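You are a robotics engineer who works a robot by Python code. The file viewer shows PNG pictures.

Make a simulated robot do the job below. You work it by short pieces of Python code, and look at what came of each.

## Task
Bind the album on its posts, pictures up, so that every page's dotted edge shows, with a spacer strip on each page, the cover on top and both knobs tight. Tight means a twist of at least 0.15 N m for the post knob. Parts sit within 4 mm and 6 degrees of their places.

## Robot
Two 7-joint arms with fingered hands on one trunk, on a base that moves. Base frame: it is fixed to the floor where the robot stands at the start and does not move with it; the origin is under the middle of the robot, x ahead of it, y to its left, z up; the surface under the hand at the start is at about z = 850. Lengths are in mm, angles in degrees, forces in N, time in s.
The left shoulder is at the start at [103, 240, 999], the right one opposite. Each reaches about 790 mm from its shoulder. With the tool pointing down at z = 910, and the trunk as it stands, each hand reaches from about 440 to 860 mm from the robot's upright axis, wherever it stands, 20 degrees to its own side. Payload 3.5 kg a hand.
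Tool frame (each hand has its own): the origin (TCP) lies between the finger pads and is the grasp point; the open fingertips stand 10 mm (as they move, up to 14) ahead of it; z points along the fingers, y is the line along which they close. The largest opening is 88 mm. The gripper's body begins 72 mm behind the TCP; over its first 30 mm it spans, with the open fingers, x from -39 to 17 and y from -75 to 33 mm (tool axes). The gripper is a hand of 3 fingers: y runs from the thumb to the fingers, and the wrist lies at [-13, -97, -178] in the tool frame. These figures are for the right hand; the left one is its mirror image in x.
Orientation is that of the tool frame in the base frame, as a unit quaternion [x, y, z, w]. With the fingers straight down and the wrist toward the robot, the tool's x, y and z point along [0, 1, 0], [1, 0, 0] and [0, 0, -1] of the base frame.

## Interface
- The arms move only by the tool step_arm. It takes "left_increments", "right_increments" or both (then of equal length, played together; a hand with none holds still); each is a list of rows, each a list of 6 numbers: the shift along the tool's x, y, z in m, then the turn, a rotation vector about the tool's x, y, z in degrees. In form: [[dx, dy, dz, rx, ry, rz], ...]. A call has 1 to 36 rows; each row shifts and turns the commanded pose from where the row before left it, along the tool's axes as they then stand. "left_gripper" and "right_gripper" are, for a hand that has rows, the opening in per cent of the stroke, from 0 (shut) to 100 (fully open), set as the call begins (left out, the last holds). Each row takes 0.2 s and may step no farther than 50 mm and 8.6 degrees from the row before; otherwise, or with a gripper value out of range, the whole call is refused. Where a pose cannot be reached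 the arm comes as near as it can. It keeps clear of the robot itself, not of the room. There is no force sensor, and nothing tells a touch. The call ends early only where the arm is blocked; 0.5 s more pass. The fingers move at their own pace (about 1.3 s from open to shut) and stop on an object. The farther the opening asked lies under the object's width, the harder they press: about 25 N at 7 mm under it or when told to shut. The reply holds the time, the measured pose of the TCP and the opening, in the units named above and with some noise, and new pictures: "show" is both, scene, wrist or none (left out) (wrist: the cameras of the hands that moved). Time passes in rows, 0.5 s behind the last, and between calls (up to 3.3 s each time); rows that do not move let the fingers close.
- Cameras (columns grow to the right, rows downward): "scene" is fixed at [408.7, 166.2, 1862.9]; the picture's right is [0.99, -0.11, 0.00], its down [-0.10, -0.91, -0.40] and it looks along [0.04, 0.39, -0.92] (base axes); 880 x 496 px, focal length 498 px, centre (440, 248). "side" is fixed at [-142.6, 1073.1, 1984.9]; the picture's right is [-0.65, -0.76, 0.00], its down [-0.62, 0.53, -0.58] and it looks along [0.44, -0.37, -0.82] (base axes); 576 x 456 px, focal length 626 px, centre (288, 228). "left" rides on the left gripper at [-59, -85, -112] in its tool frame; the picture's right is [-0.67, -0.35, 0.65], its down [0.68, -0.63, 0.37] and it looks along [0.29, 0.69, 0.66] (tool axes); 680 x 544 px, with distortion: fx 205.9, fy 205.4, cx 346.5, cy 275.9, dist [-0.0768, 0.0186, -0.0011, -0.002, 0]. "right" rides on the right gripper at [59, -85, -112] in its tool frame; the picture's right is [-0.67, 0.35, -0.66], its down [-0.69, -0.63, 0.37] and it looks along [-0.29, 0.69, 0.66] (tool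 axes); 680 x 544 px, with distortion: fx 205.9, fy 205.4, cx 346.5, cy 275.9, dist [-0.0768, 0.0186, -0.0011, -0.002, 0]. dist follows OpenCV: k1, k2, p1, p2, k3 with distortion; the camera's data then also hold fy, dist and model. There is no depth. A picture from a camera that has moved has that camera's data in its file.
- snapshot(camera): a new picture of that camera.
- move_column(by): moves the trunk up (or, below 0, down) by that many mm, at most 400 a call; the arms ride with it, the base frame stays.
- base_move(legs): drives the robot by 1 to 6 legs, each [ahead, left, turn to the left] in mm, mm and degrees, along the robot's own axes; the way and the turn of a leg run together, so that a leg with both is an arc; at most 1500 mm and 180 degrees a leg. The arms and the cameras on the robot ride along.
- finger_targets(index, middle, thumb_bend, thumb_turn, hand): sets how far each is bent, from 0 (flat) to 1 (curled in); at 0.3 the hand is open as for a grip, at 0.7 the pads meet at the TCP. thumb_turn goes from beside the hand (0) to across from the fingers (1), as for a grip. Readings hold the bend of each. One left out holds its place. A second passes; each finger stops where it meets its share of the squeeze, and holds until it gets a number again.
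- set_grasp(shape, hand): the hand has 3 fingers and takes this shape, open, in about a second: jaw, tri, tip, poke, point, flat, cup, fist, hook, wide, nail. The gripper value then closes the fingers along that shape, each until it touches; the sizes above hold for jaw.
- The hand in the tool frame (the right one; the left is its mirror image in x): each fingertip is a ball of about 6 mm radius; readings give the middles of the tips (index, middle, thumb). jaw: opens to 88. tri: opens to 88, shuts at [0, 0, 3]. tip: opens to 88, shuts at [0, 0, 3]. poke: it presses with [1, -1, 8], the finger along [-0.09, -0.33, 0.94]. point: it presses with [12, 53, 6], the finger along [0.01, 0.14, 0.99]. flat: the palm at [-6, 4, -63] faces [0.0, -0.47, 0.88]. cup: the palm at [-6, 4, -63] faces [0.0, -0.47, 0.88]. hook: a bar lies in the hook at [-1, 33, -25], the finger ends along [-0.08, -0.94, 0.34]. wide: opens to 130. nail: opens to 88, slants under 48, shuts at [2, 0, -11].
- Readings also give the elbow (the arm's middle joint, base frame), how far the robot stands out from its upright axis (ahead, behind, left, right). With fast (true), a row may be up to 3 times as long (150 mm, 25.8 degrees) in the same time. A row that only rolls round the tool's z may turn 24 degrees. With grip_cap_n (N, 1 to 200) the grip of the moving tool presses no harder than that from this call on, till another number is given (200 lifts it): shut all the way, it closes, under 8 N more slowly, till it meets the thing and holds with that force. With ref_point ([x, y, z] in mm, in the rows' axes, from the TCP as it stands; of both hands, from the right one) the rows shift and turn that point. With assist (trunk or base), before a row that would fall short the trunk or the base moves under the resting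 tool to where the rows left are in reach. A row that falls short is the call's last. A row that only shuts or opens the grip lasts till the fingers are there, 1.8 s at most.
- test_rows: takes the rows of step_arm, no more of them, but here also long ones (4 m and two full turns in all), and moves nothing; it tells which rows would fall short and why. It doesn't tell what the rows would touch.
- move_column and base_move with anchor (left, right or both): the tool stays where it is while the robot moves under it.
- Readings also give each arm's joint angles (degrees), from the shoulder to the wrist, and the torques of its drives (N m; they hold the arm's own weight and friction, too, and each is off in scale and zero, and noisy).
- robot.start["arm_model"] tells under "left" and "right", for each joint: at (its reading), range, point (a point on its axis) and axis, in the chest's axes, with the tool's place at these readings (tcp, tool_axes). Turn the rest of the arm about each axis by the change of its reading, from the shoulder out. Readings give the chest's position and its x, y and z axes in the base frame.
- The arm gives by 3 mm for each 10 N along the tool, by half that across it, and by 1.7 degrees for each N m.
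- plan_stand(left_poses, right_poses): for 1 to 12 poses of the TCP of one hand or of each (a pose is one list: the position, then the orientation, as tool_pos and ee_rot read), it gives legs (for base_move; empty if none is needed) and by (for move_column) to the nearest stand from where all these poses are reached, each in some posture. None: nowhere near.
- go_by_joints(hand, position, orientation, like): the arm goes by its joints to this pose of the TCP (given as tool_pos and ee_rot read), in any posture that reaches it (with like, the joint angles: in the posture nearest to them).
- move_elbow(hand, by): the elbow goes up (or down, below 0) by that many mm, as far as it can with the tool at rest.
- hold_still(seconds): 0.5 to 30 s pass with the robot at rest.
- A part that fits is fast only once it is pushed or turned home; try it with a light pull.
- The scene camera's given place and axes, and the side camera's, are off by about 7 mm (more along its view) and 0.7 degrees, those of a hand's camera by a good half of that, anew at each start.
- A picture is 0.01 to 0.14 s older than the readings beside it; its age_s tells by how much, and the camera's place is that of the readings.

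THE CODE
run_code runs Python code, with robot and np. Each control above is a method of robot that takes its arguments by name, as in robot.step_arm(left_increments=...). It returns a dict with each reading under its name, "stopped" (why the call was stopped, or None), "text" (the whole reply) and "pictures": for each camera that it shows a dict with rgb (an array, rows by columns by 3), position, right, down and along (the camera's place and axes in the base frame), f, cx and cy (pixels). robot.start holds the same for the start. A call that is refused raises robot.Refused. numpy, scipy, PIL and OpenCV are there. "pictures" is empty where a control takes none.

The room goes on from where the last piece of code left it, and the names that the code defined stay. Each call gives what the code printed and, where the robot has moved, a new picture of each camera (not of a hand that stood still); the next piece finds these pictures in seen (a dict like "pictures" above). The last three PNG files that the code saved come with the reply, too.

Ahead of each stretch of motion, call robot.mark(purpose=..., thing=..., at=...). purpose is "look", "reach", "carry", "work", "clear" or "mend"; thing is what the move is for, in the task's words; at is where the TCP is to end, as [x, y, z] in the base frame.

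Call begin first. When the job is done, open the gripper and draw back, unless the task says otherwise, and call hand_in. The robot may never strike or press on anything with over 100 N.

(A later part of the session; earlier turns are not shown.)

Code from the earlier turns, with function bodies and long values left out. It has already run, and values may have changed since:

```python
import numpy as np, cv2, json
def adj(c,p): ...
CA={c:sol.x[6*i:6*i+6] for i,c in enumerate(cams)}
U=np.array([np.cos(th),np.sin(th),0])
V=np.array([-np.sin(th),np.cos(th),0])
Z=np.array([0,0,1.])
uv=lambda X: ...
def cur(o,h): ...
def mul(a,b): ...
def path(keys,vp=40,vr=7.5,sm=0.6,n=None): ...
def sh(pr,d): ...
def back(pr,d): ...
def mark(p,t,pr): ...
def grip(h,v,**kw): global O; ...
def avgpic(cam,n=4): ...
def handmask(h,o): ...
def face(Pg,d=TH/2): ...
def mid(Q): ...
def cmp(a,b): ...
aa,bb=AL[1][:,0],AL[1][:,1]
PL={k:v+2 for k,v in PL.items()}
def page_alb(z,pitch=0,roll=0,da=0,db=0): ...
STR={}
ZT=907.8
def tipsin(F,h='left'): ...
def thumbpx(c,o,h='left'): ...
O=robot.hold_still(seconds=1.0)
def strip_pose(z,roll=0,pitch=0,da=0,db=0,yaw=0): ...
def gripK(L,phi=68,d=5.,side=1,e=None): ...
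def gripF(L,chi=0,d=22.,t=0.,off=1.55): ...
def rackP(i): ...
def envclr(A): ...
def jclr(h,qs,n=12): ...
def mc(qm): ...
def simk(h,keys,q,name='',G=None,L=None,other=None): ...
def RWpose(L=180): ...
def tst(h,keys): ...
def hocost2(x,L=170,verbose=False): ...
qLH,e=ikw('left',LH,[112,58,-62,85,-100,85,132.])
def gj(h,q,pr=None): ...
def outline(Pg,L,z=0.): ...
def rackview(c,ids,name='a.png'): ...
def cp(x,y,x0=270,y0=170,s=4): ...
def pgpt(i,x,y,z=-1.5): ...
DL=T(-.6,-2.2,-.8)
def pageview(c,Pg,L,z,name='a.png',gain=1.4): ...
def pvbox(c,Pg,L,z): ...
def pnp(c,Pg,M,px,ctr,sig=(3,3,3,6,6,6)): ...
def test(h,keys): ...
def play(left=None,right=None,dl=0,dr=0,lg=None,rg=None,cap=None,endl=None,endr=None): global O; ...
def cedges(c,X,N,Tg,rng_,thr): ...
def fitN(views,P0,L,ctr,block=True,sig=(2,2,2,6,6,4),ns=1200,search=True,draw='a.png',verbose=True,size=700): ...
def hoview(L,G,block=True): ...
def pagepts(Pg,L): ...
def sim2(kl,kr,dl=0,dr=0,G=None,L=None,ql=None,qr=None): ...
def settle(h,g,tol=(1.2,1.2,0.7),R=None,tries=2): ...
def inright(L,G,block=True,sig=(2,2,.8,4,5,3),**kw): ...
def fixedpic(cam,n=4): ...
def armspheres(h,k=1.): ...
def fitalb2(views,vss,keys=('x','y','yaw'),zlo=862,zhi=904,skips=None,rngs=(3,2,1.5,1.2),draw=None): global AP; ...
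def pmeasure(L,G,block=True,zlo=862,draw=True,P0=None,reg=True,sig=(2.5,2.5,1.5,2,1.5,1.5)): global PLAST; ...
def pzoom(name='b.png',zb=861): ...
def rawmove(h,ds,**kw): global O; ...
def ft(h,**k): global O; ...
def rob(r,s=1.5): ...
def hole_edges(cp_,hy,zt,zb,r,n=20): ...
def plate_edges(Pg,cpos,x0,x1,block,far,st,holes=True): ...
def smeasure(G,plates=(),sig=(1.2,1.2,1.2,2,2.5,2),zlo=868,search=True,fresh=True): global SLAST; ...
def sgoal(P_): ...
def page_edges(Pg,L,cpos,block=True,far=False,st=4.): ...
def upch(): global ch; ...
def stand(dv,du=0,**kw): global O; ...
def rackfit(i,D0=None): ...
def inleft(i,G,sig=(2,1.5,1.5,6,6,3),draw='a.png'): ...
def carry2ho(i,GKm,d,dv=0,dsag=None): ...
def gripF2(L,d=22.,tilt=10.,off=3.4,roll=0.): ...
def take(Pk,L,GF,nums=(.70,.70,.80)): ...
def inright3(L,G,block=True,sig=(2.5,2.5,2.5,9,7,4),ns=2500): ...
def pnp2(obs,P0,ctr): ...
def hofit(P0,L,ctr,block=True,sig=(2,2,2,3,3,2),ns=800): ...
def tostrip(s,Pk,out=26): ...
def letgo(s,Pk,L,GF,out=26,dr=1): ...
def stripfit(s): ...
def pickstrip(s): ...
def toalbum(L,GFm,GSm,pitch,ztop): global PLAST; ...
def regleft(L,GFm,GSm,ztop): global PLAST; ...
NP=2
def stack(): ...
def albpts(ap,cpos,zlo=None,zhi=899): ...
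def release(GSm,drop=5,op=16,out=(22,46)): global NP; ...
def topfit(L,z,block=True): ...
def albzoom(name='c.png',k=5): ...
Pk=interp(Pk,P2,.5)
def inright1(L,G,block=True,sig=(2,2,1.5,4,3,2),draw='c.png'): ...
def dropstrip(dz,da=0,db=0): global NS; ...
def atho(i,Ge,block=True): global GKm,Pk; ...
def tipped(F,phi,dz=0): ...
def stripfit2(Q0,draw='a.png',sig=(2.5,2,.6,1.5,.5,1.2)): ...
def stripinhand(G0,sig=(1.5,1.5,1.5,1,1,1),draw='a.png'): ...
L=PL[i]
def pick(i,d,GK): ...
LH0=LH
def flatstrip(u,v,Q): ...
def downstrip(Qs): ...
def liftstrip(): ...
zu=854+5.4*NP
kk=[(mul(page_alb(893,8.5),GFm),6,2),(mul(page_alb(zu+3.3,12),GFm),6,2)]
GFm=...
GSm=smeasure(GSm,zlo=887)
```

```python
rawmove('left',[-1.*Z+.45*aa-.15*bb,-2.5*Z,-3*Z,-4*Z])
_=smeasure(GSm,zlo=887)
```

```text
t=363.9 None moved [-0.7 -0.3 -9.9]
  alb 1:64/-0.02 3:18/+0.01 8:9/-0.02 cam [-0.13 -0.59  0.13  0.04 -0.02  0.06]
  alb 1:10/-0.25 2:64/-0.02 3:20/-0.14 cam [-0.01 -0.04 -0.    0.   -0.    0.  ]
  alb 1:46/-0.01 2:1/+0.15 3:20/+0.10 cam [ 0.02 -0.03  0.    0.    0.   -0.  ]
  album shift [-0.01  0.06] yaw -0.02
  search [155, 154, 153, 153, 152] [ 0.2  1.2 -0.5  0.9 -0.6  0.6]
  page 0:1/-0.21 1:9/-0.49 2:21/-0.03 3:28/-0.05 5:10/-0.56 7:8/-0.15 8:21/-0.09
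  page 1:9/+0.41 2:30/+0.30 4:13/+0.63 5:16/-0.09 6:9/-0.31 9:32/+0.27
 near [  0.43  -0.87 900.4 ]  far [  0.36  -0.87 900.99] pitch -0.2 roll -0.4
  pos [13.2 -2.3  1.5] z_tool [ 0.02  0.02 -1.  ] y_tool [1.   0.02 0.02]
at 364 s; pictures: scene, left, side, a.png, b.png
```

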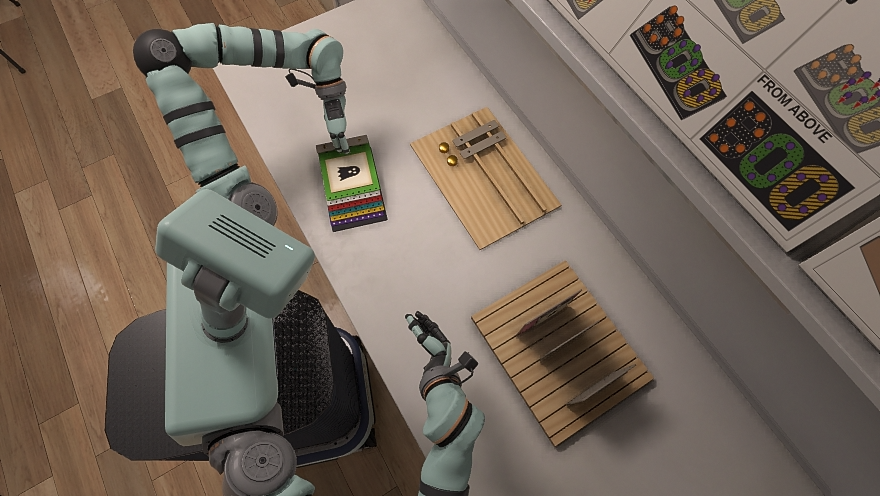

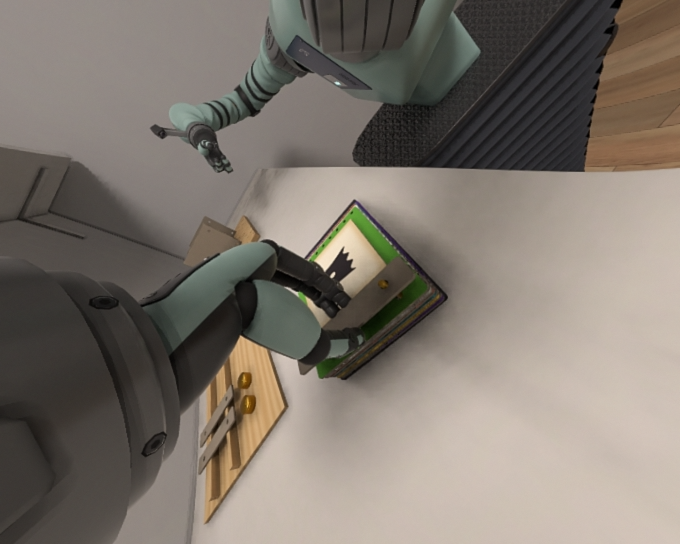

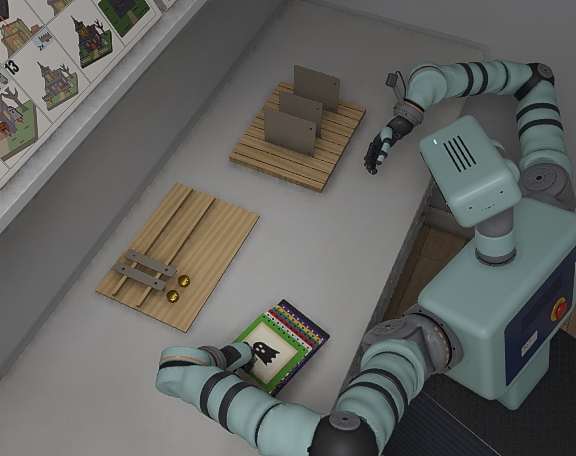

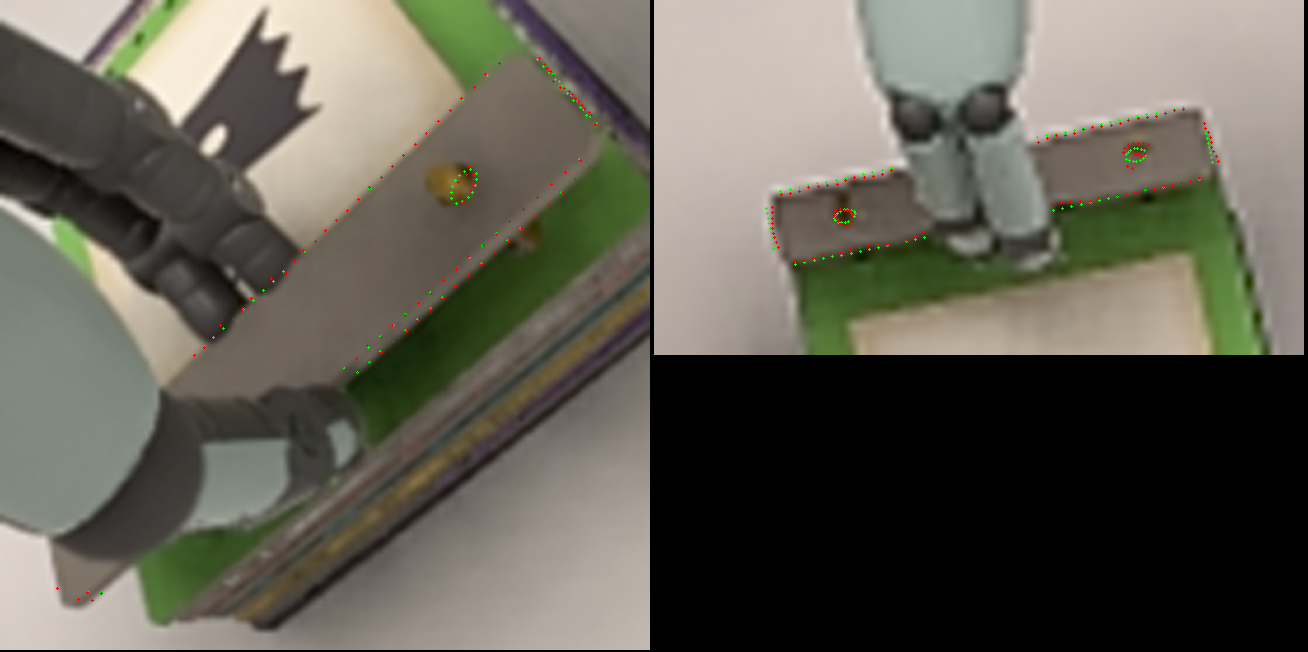

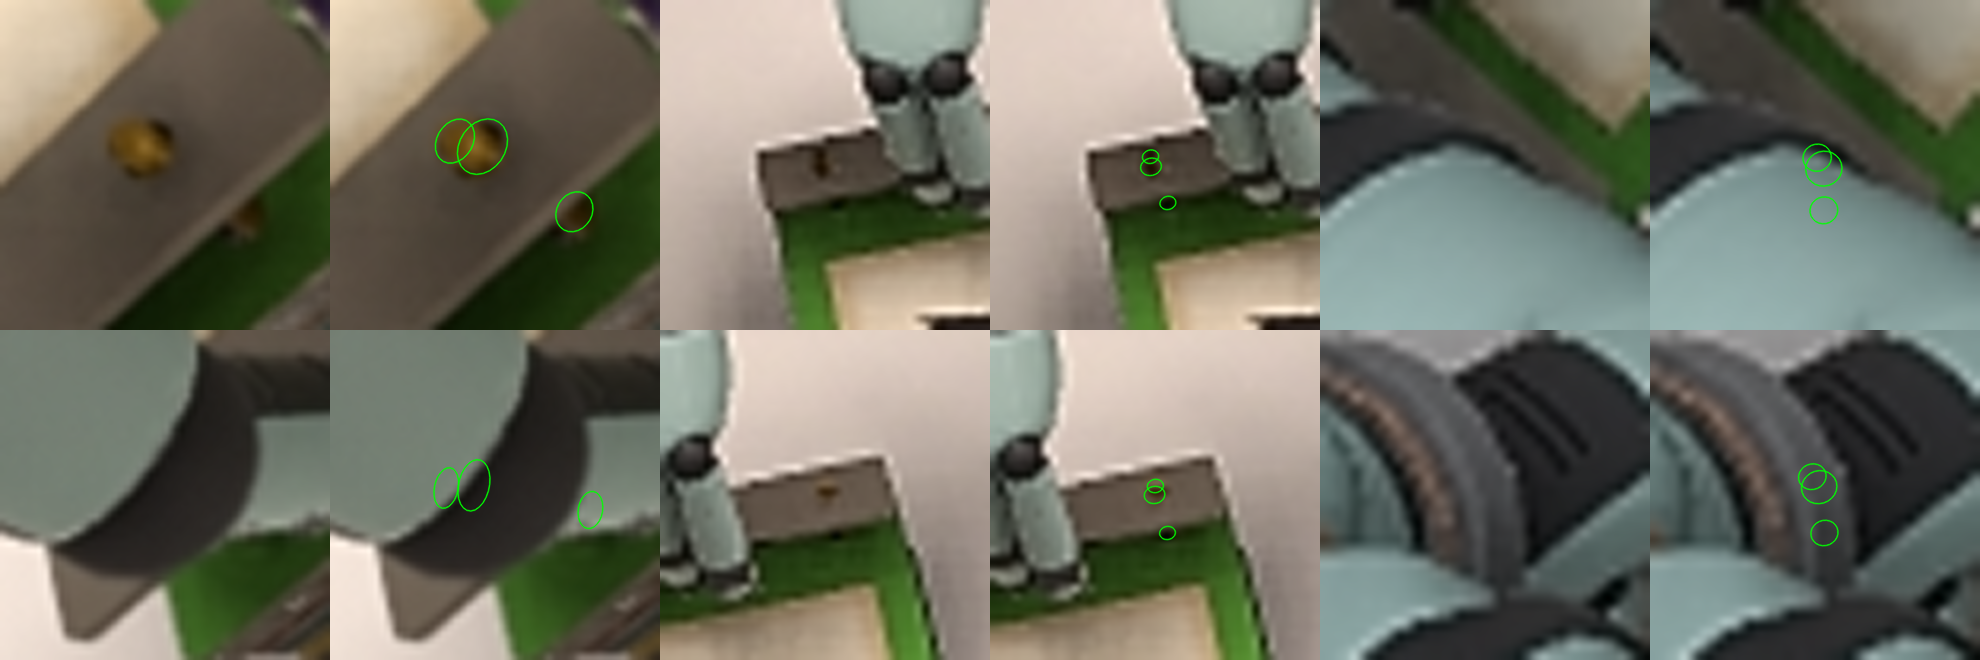

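```python
dropstrip(7.5,-.3,.4)
```

```text
t=364.6 None moved [-1.2 -0.4 -9.2]
t=366.0 None [590.33 662.82 895.9 ] open 28.6 [[-5.0, 18.3, 3.5], [9.3, 20.2, 2.7], [-0.3, -21.2, 2.2]] [0.58, 0.58, 0.57, 1.0]
t=368.4 left rows 6/6 err [ 0.1 -2.3  0.5] [0.1 0.  0. ] open 28.5 q [60, 135, -40, 104, -47, 104, 60]
at 368 s; pictures: scene, left, side, c.png
```

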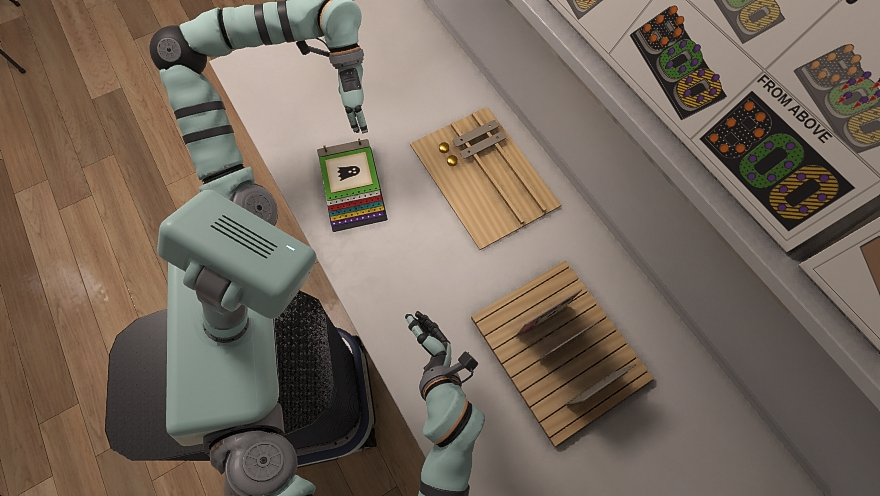

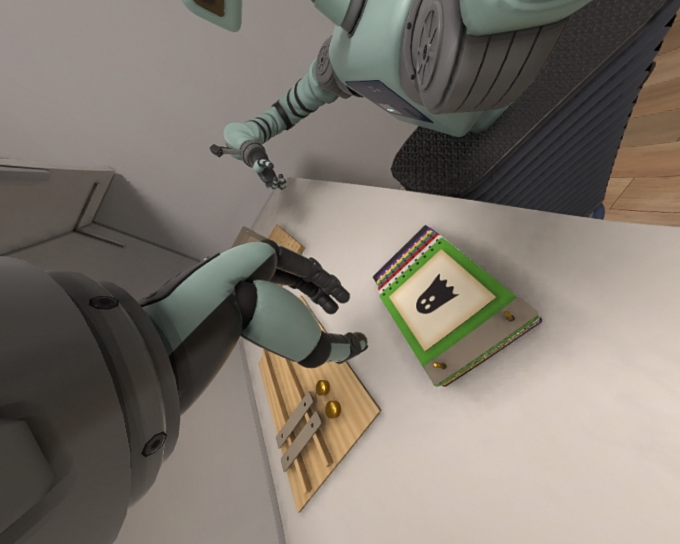

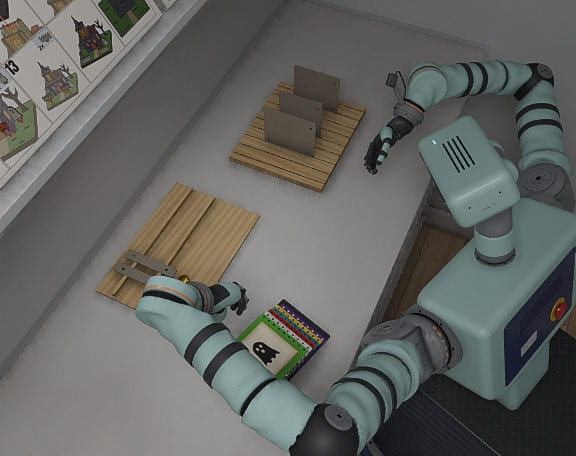

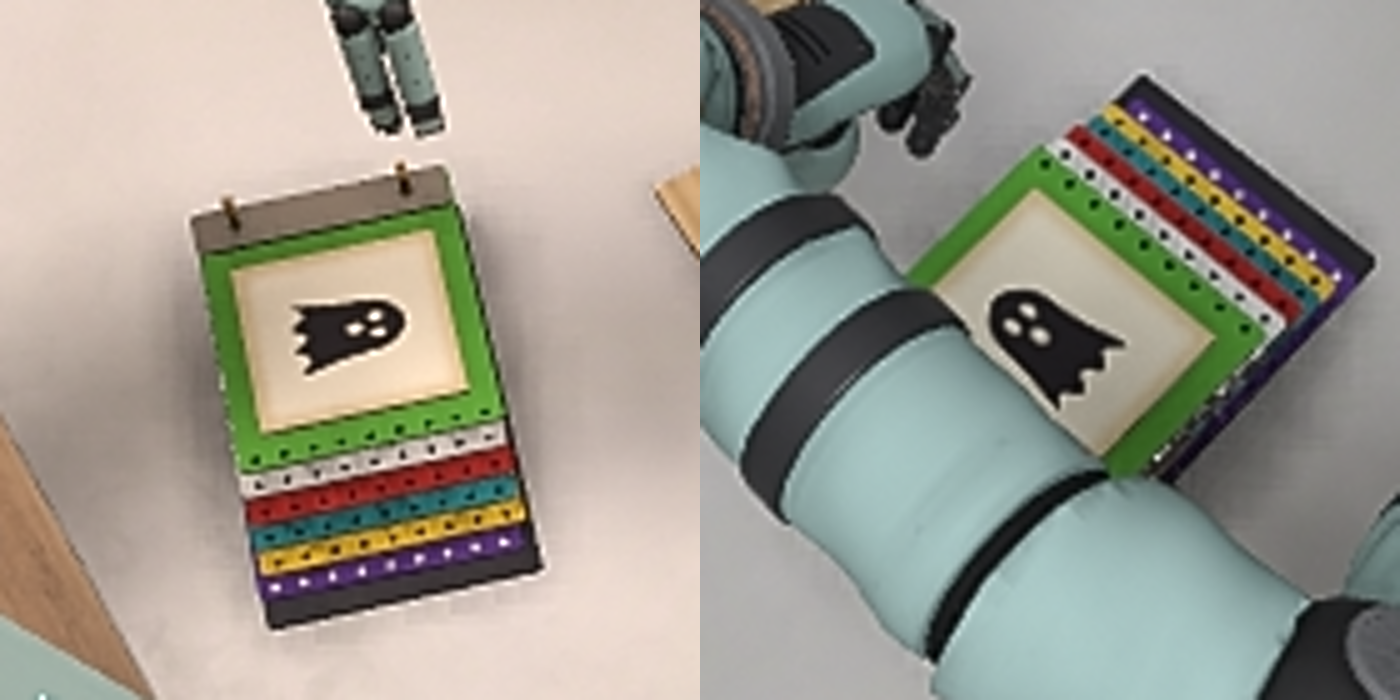

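```python
i=3; L=PL[i]; GK=gripK(L,78,3.6,-1); gK=sh(mul(rackP(i),GK),DL); upch()
mark('reach','page',gK); print(uv(gK[0]))
LH=sh(LH0,20*V); gj('left',qLH,LH)
kk=[sh(gK,62*Z-15*U+14*V),(sh(gK,24*Z-2*U),25,7)]
if test('left',kk+[gK]):
    play(left=kk,lg=19,cap=200)
    d=rackfit(i)
```

```text
[756.33  87.33 971.1 ]
t=371.3 None left [122.5, 54.6, -60.1, 85.5, -104.1, 90.9, 143.3] [ 700.3  209.4 1074.8] elb [ 622.  564. 1130.]
left every row is in reach
t=373.0 left rows 6/6 err [0.2 1.6 1.4] [-0.1 -0.  -0.1] open 16.4 q [120, 30, -65, 55, -107, 81, 135]
  search [75, 74, 74, 74, 74] [ 0.9  0.8  0.  -1.4  0.3 -0.2]
  page 0:17/-0.38 2:27/-0.32 3:18/-0.02 4:8/+0.18 6:18/+0.47 8:27/+0.08
 top [756.6  85.6 974.8] vs map [-0.3 -2.7 -0.7] lean 2.4
at 373 s; pictures: scene, left, side, a.png
```

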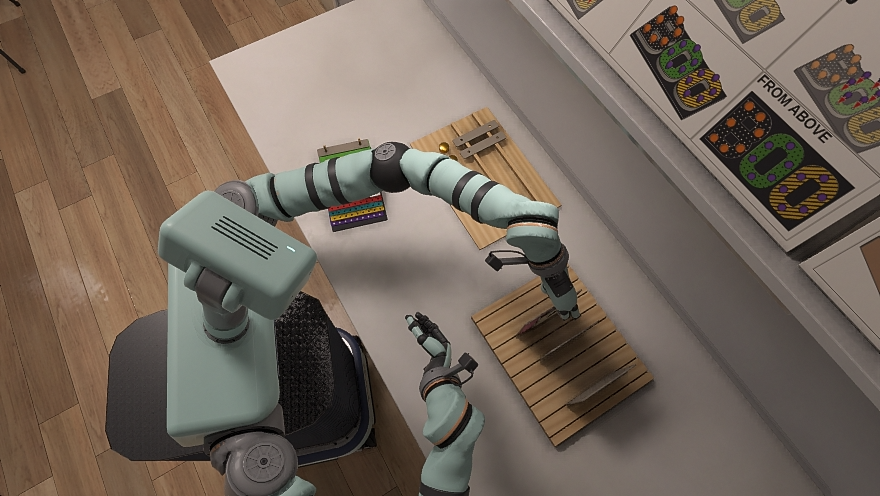

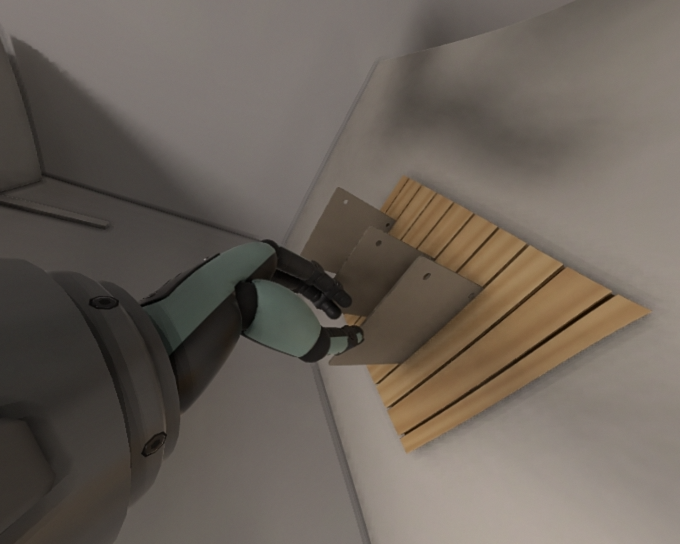

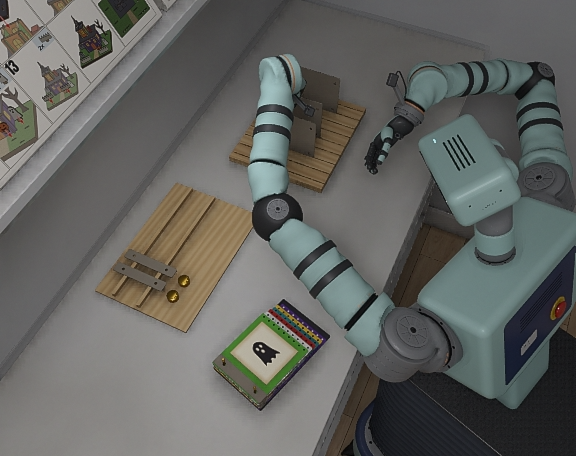

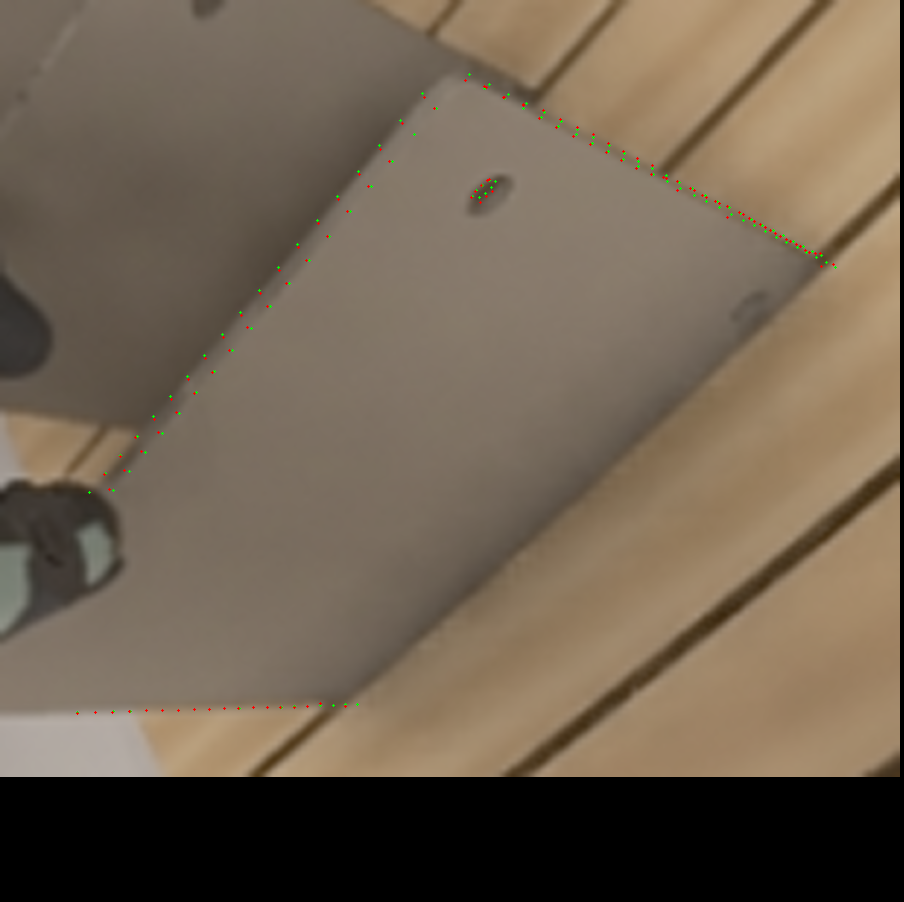

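```python
d[2]=0
GKm=pick(i,d,GK)
kl,pre,Ge=carry2ho(i,GKm,d,25,dsag=2.5)
Pv=sh(rackP(i),d); kl=[(mul(sh(Pv,70*Z-14*U+10*V),GKm),28,5),mul(sh(Pv,140*Z-60*U+75*V),GKm),kl[-1]]
n=len(path([cur(O,'left')]+kl))-1; sim2(kl,[pre],0,n-2); test('left',kl)
```

```text
t=374.3 left rows 4/4 err [-2.  -1.5 -0.4] [-0.1 -0.  -0.1] open 16.4 q [118, 30, -65, 56, -108, 78, 137]
t=375.8 None [756.65  85.32 969.5 ] open 0.1 [[-4.1, 2.6, 2.5], [9.3, 2.8, 3.0], [0.2, -6.2, 2.1]] [0.71, 0.71, 0.69, 1.0]
  depth 2.4
t=377.1 left rows 4/4 err [-0.7  0.   1.9] [0. 0. 0.] open 0.0 q [120, 30, -65, 54, -107, 80, 134]
[[-5.9, 3.0, 2.1], [10.1, 2.2, 3.2], [0.2, -6.2, 2.1]]
  search [94, 94, 93, 93, 92] [ 1.9  1.9 -0.3  4.8  0.5 -0.6]
  page 0:10/-0.18 1:31/-0.06 2:28/-0.26 3:28/-0.05 4:4/-0.69 5:3/-0.13 6:12/+0.43 8:28/+0.07
 in left pos [69.6 52.4  2.2] z_tool [ 0.2  -0.98  0.07] y_tool [-0.    0.07  1.  ] [[687, 96, 883], [817, 97, 884], [816, 88, 1003], [686, 88, 1003]]
gap [119, 117, 112, 108, 115, 113, 119, 130, 142, 154, 167, 171, 176, 183, 192, 204, 217, 230, 222, 194, 162, 128, 102, 90]
err 0 margins 33 19 J4min 53 [86, 57, -21, 78, -49, 125, 79] m39 [106, 51, -49, 99, -72, 65, -91] m45
 lowest corner [883.0, 895.0, 919.0, 950.0, 983.0, 1005.0, 1017.0, 1018.0, 1018.0, 1018.0, 1019.0, 1022.0, 1025.0, 1030.0, 1035.0, 1042.0, 1049.0, 1057.0, 1064.0, 1068.0]
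gap [119, 118, 118, 125, 122, 126, 138, 152, 165, 168, 171, 174, 180, 187, 196, 207, 219, 216, 194, 162, 128, 102, 90]
err 0 margins 30 19 J4min 54 [86, 58, -22, 78, -48, 125, 79] m39 [106, 51, -49, 99, -72, 65, -91] m45
left every row is in reach
at 377 s; pictures: scene, left, side, a.png
```

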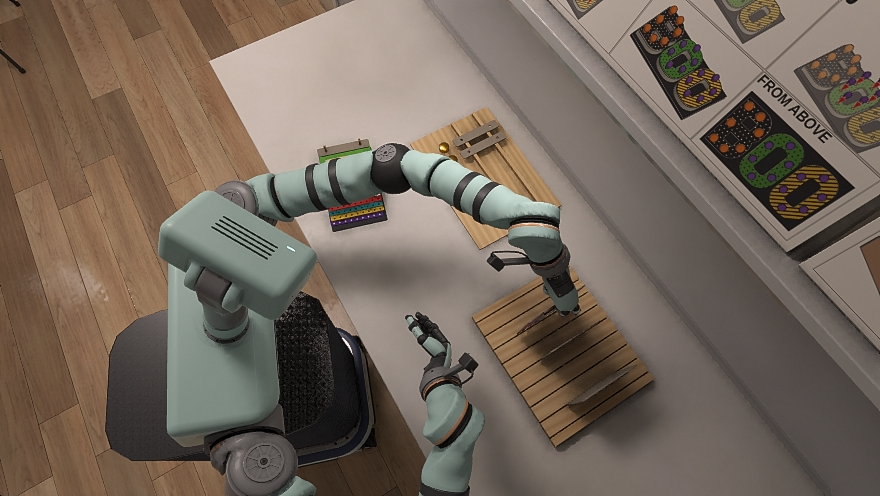

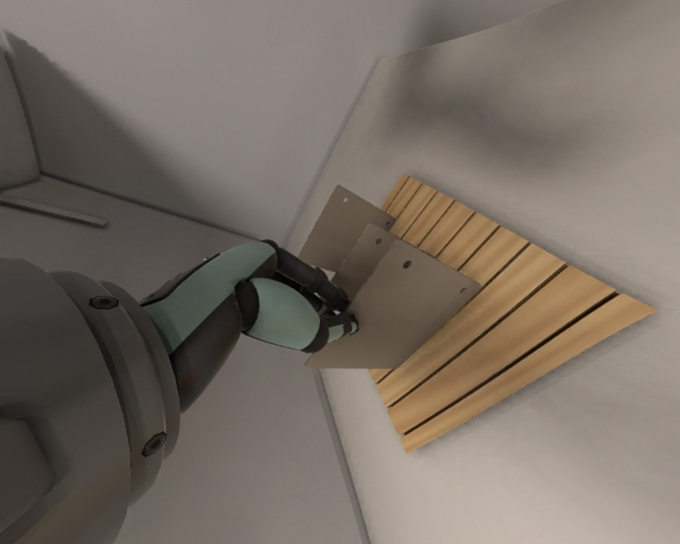

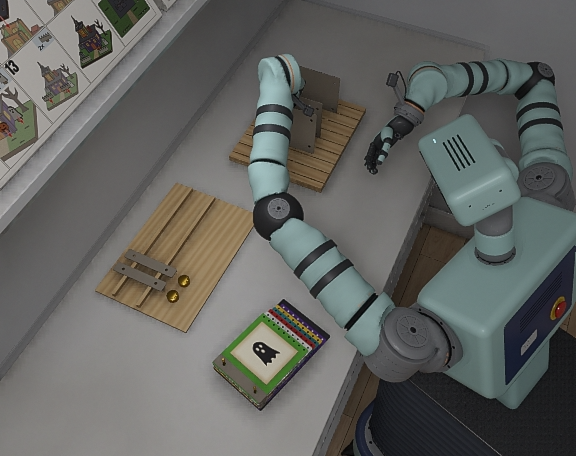

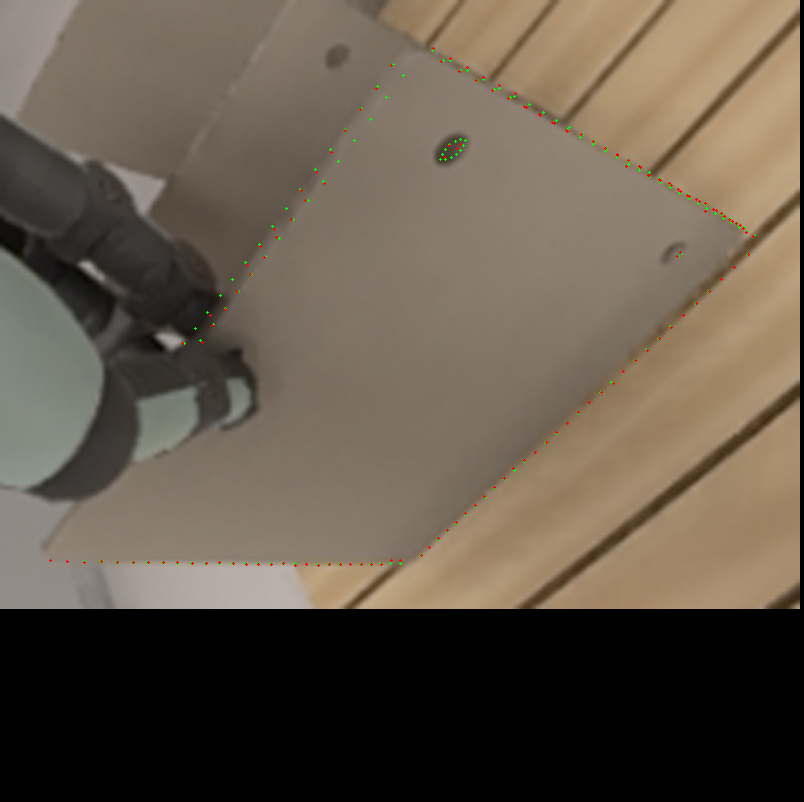

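```python
play(left=kl,right=[pre],dr=-2,rg=30); print(O['left_fingertips'])
atho(i,Ge); GF=gripF(L,d=22); gr=mul(Pk,GF); print(cmp(cur(O,'right'),back(gr,58))); test('right',[back(gr,42),(gr,18,5)])
```

```text
t=382.6 left rows 18/22 err [ 0.4  1.2 -2. ] [-0.  -0.   0.1] open 0.0 q [86, 59, -22, 80, -47, 124, 79]
t=382.6 right rows 6/22 err [0.2 1.2 0.3] [-0.1  0.4  0.4] open 25.1 q [106, 51, -48, 100, -73, 65, -90]
[[-5.1, 3.1, 2.9], [8.4, 2.8, 2.7], [0.4, -4.8, -0.1]]
  search [117, 117, 117, 117, 116] [ 2.3 -0.6 -0.6  0.1  3.5  0.7]
  page 0:16/-0.16 1:31/+0.01 2:28/-0.09 3:28/-0.02 4:12/+0.41 5:6/+0.60 6:13/+0.19 8:28/+0.09
 in left pos [67.3 55.3  0.7] z_tool [ 0.18 -0.97  0.14] y_tool [-0.09  0.12  0.99] [[510, 437, 1065], [552, 314, 1058], [639, 339, 1136], [597, 462, 1143]]
  search [346, 344, 344, 343, 341] [ 0.3  0.4  0.4 -0.  -0.6 -0.2]
  page 0:17/-0.05 1:31/+0.06 2:28/+0.01 3:28/+0.27 4:12/+0.43 5:7/+0.62 6:16/+0.37 8:28/+0.21
  page 0:2/-0.26 1:24/-0.65 2:7/-0.80 3:9/-0.66 9:2/-0.52 10:3/-0.39 11:14/-0.24 12:19/-0.75 13:3/-0.69
  page 1:31/+0.46 2:28/+0.13 4:14/+0.30 5:16/+0.27 6:21/-0.27 9:28/-0.52 10:12/-0.54 11:19/-0.18 12:23/+0.31 13:23/+0.32
 left vs all (array([-0.13,  0.63, -0.62]), array([-0.13, -0.09, -0.  ]))
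(array([-2.34,  9.48, -2.72]), array([ 5.08, -1.26, -0.6 ]))
right every row is in reach
at 383 s; pictures: scene, right, left, side, b.png, a.png
```

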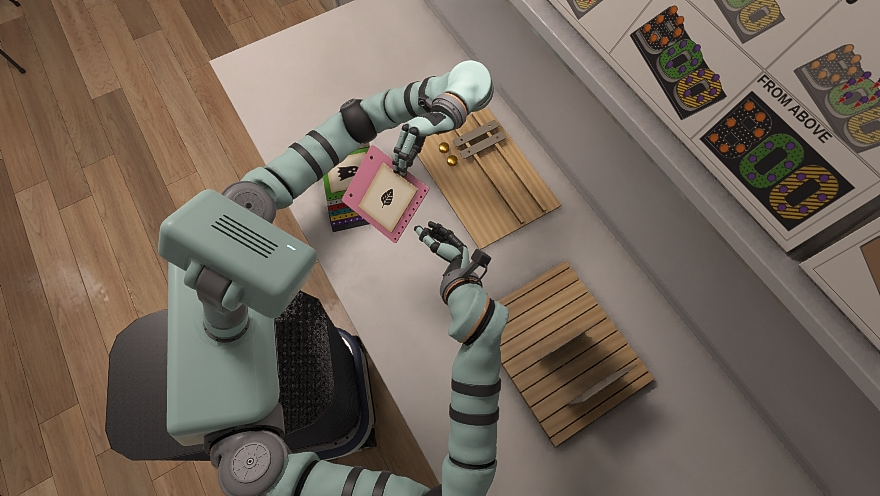

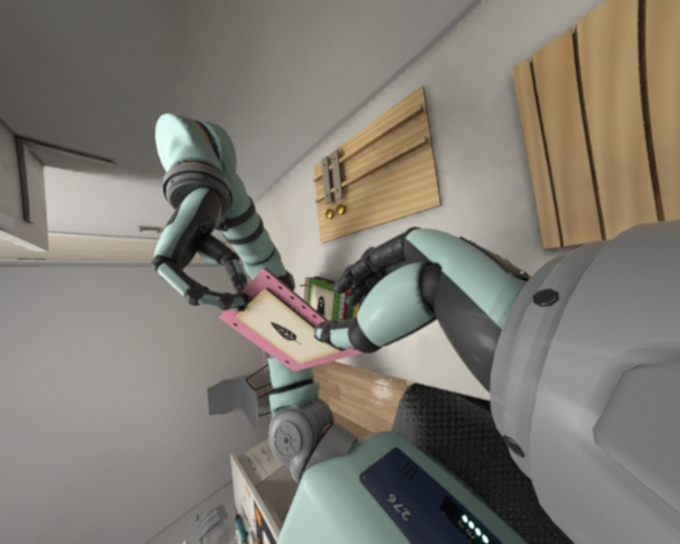

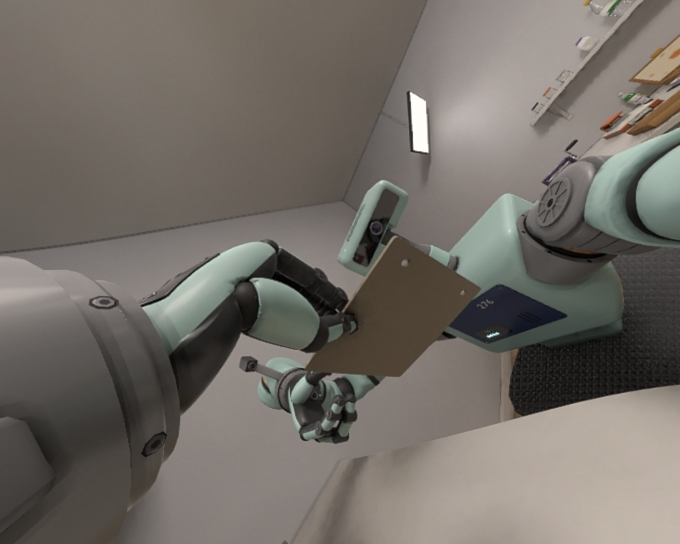

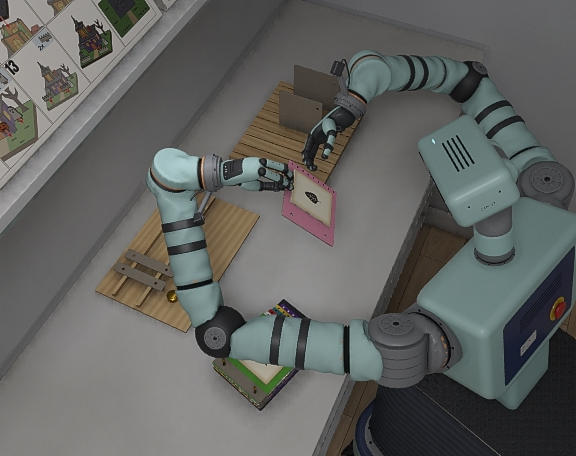

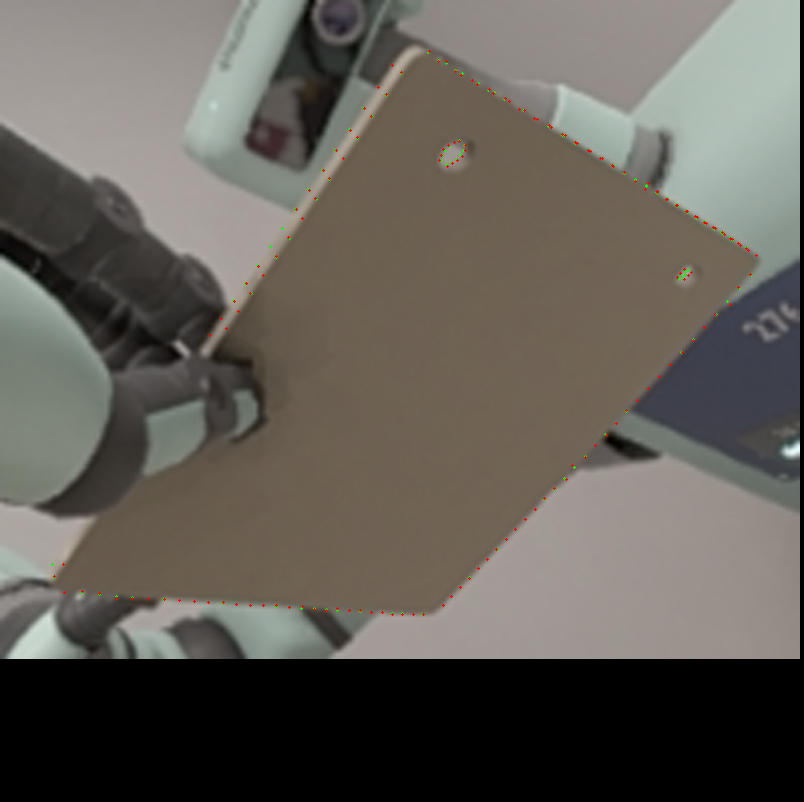

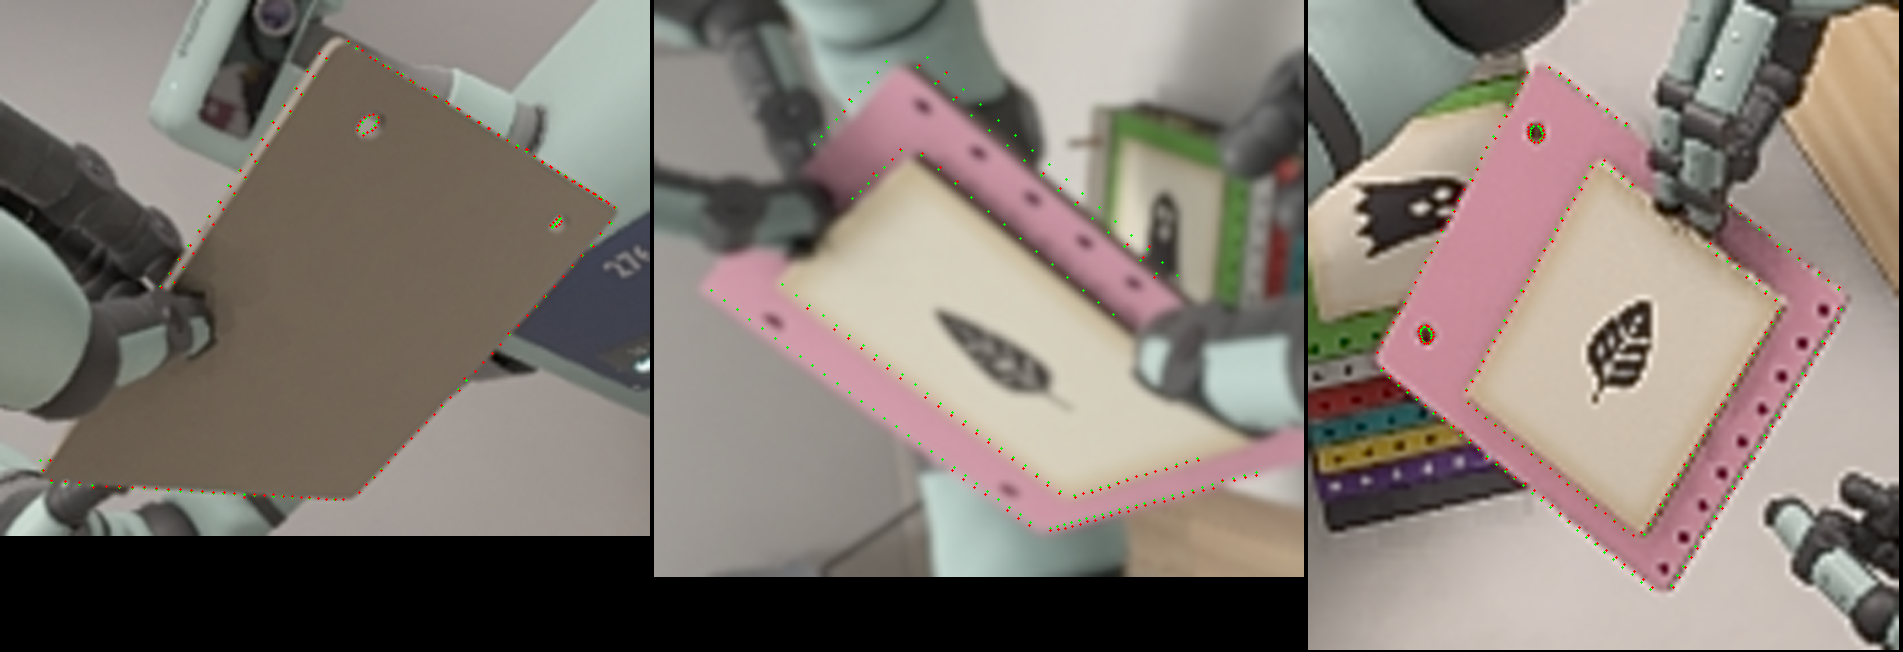

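```python
cR=adj(avgpic('right',4),CA['right']); P3=fitN([(cR,handmask('right',O)+handmask('left',O),1.)],Pk,L,(L,0,0),True,sig=(2,2,2,1,1,.7),ns=1500,draw='c.png'); print(cmp(mul(Pk,GF),mul(P3,GF)))
dd=mul(P3,GF)[0]-mul(Pk,GF)[0]
if np.linalg.norm(dd)<5: Pk=sh(Pk,.6*dd)
gr=mul(Pk,GF); mark('reach','page',gr)
play(right=[back(gr,42),(gr,18,5)]); print(tipsin(Pk,'right'))
_=grip('right',0,grip_cap_n=14)
```

```text
search [113, 113, 112, 112, 112] [-2.3 -0.9 -0.4  0.6  0.   0.3]
  page 0:25/+0.02 1:23/-0.11 2:28/-0.06 3:15/-0.27 9:11/+0.42 10:17/-0.10 11:13/+0.53 12:23/+0.22 13:13/+0.17
(array([-1.33,  0.67,  2.87]), array([ 0.35,  0.13, -0.31]))
t=384.1 right rows 5/5 err [-0.1 -0.9 -0.6] [ 0.  -0.4 -0.4] open 25.1 q [106, 44, -49, 101, -74, 60, -87]
[[105.6, 4.3, -17.9], [105.9, -9.8, -18.2], [105.6, -1.3, 22.4]]
t=385.9 None [ 586.71  348.39 1097.9 ] open 0.1 [[4.7, 5.6, 4.4], [-10.1, 7.4, 3.8], [0.3, -5.9, 2.1]] [0.69, 0.69, 0.7, 1.0]
at 386 s; pictures: scene, right, side, c.png
```

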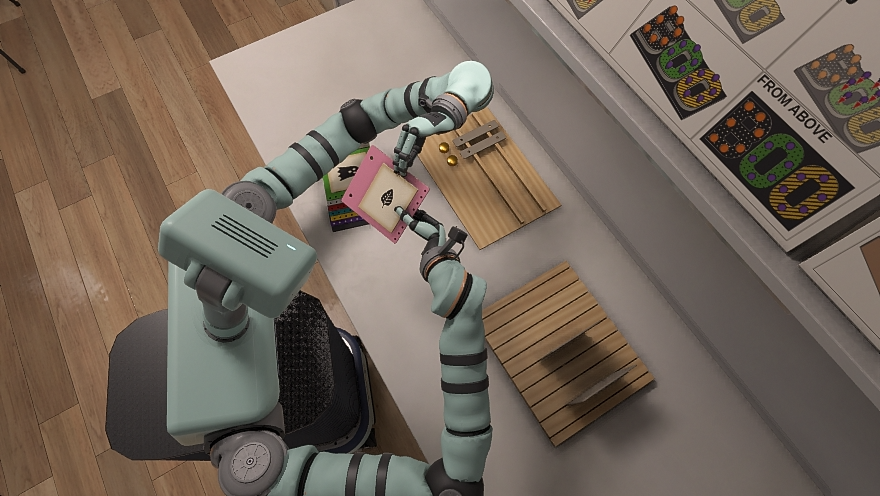

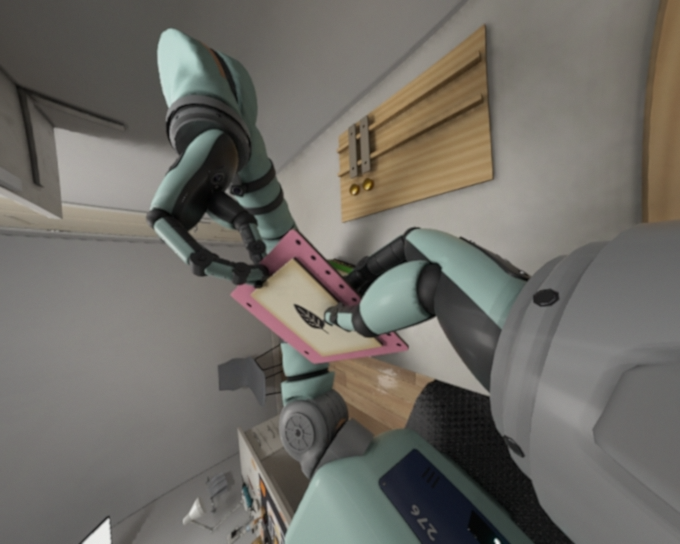

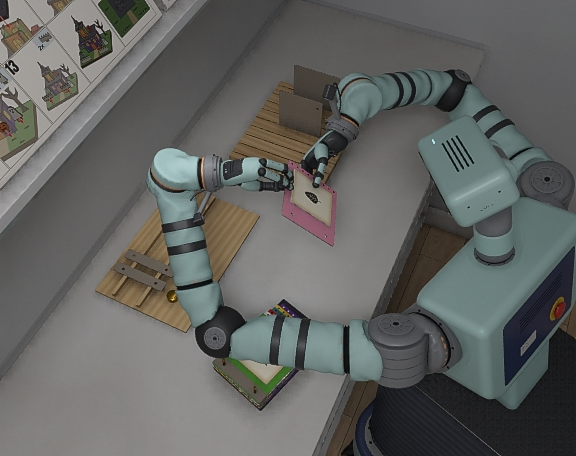

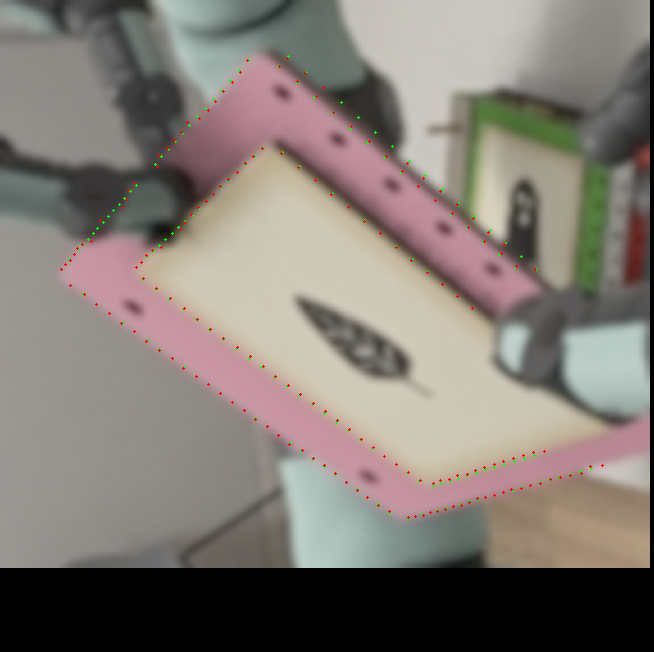

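```python
s=3
letgo(s,Pk,L,GF)
G1=inright1(L,GF,sig=(2,2,1.5,6,4,3)); 
Qs=stripfit2(STR[s],sig=(1.5,1.5,.8,.4,.4,.7))
c=adj(avgpic('left',4),CA['left'])
for k in(s,s-1):
    Q=face(fitN([(c,thumbpx(None,O),1.)],mid(STR[k]),'strip',(12,0,0),False,sig=(1.5,1.5,1.,.3,.3,.7),ns=800,draw=None,verbose=False)); print(k,uv(Q[0]+12*Q[1][:,0]).round(1),cmp(STR[k],Q))
```

```text
gap [-7, -5, 14, 35, 53, 75, 97, 120, 146, 170, 178, 180, 181, 181, 181, 181, 181, 181]
err 0 margins 32 22 J4min 52 [88, 71, -48, 52, -98, 105, 78] m50 [98, 69, -48, 122, -72, 61, -61] m22
left every row is in reach
t=387.5 None [ 615.53  397.18 1136.7 ] open 26.4 [[-4.5, 19.9, 4.0], [8.6, 19.9, 3.2], [-0.3, -20.7, 2.5]] [0.57, 0.57, 0.58, 1.0]
t=391.3 left rows 17/17 err [ 0.8 -0.7  1.5] [-0.2 -0.1 -0.1] open 26.5 q [88, 72, -48, 55, -96, 104, 80]
t=391.3 right rows 7/17 err [-0.2  1.1  1. ] [ 0.3  0.1 -0.1] open 0.1 q [99, 70, -48, 123, -71, 60, -61]
[[3.2, 6.5, 3.0], [-8.8, 6.1, 3.7], [-0.2, -7.0, 1.9]]
  search [114, 114, 114, 114, 114] [ 0.6 -0.3 -1.1 -1.7  0.6  0.4]
  page 0:31/-0.01 1:28/-0.04 2:27/-0.04 3:12/-0.30 9:9/+0.78 10:19/+0.22 11:13/+0.58 12:23/+0.06 13:11/+0.35
 in right pos [107.3   0.2   2.8] z_tool [-1.    0.01 -0.01] y_tool [ 0.01  0.03 -1.  ] [[104.4, 3.6, -3.6], [103.6, -8.4, -3.6], [105.3, -0.2, 9.8]]
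  search [165, 165, 165, 165, 164] [ 0.8  1.7 -0.9  0.1 -0.3  0.3]
  page 1:9/-0.10 2:25/+0.05 3:24/+0.53 5:12/-0.22 7:9/+0.18 8:27/+0.13
  page 0:9/+0.32 2:28/+0.33 5:14/+0.10 7:9/+0.47 9:30/+0.40
  page 3:24/-0.20 5:16/+0.10 7:9/+0.59 8:6/+0.37
 strip [882.9 508.8 870.5] (array([ 0.66,  0.83, -0.91]), array([-0.82,  0.52,  0.55]))
3 [883.  510.2 871.6] (array([-0.78,  0.96,  0.03]), array([ 0.  , -0.14, -0.08]))
2 [886.9 546.7 870.3] (array([ 0.  ,  1.71, -1.27]), array([-0.06, -0.03, -0.17]))
at 391 s; pictures: scene, right, left, side, c.png, a.png
```

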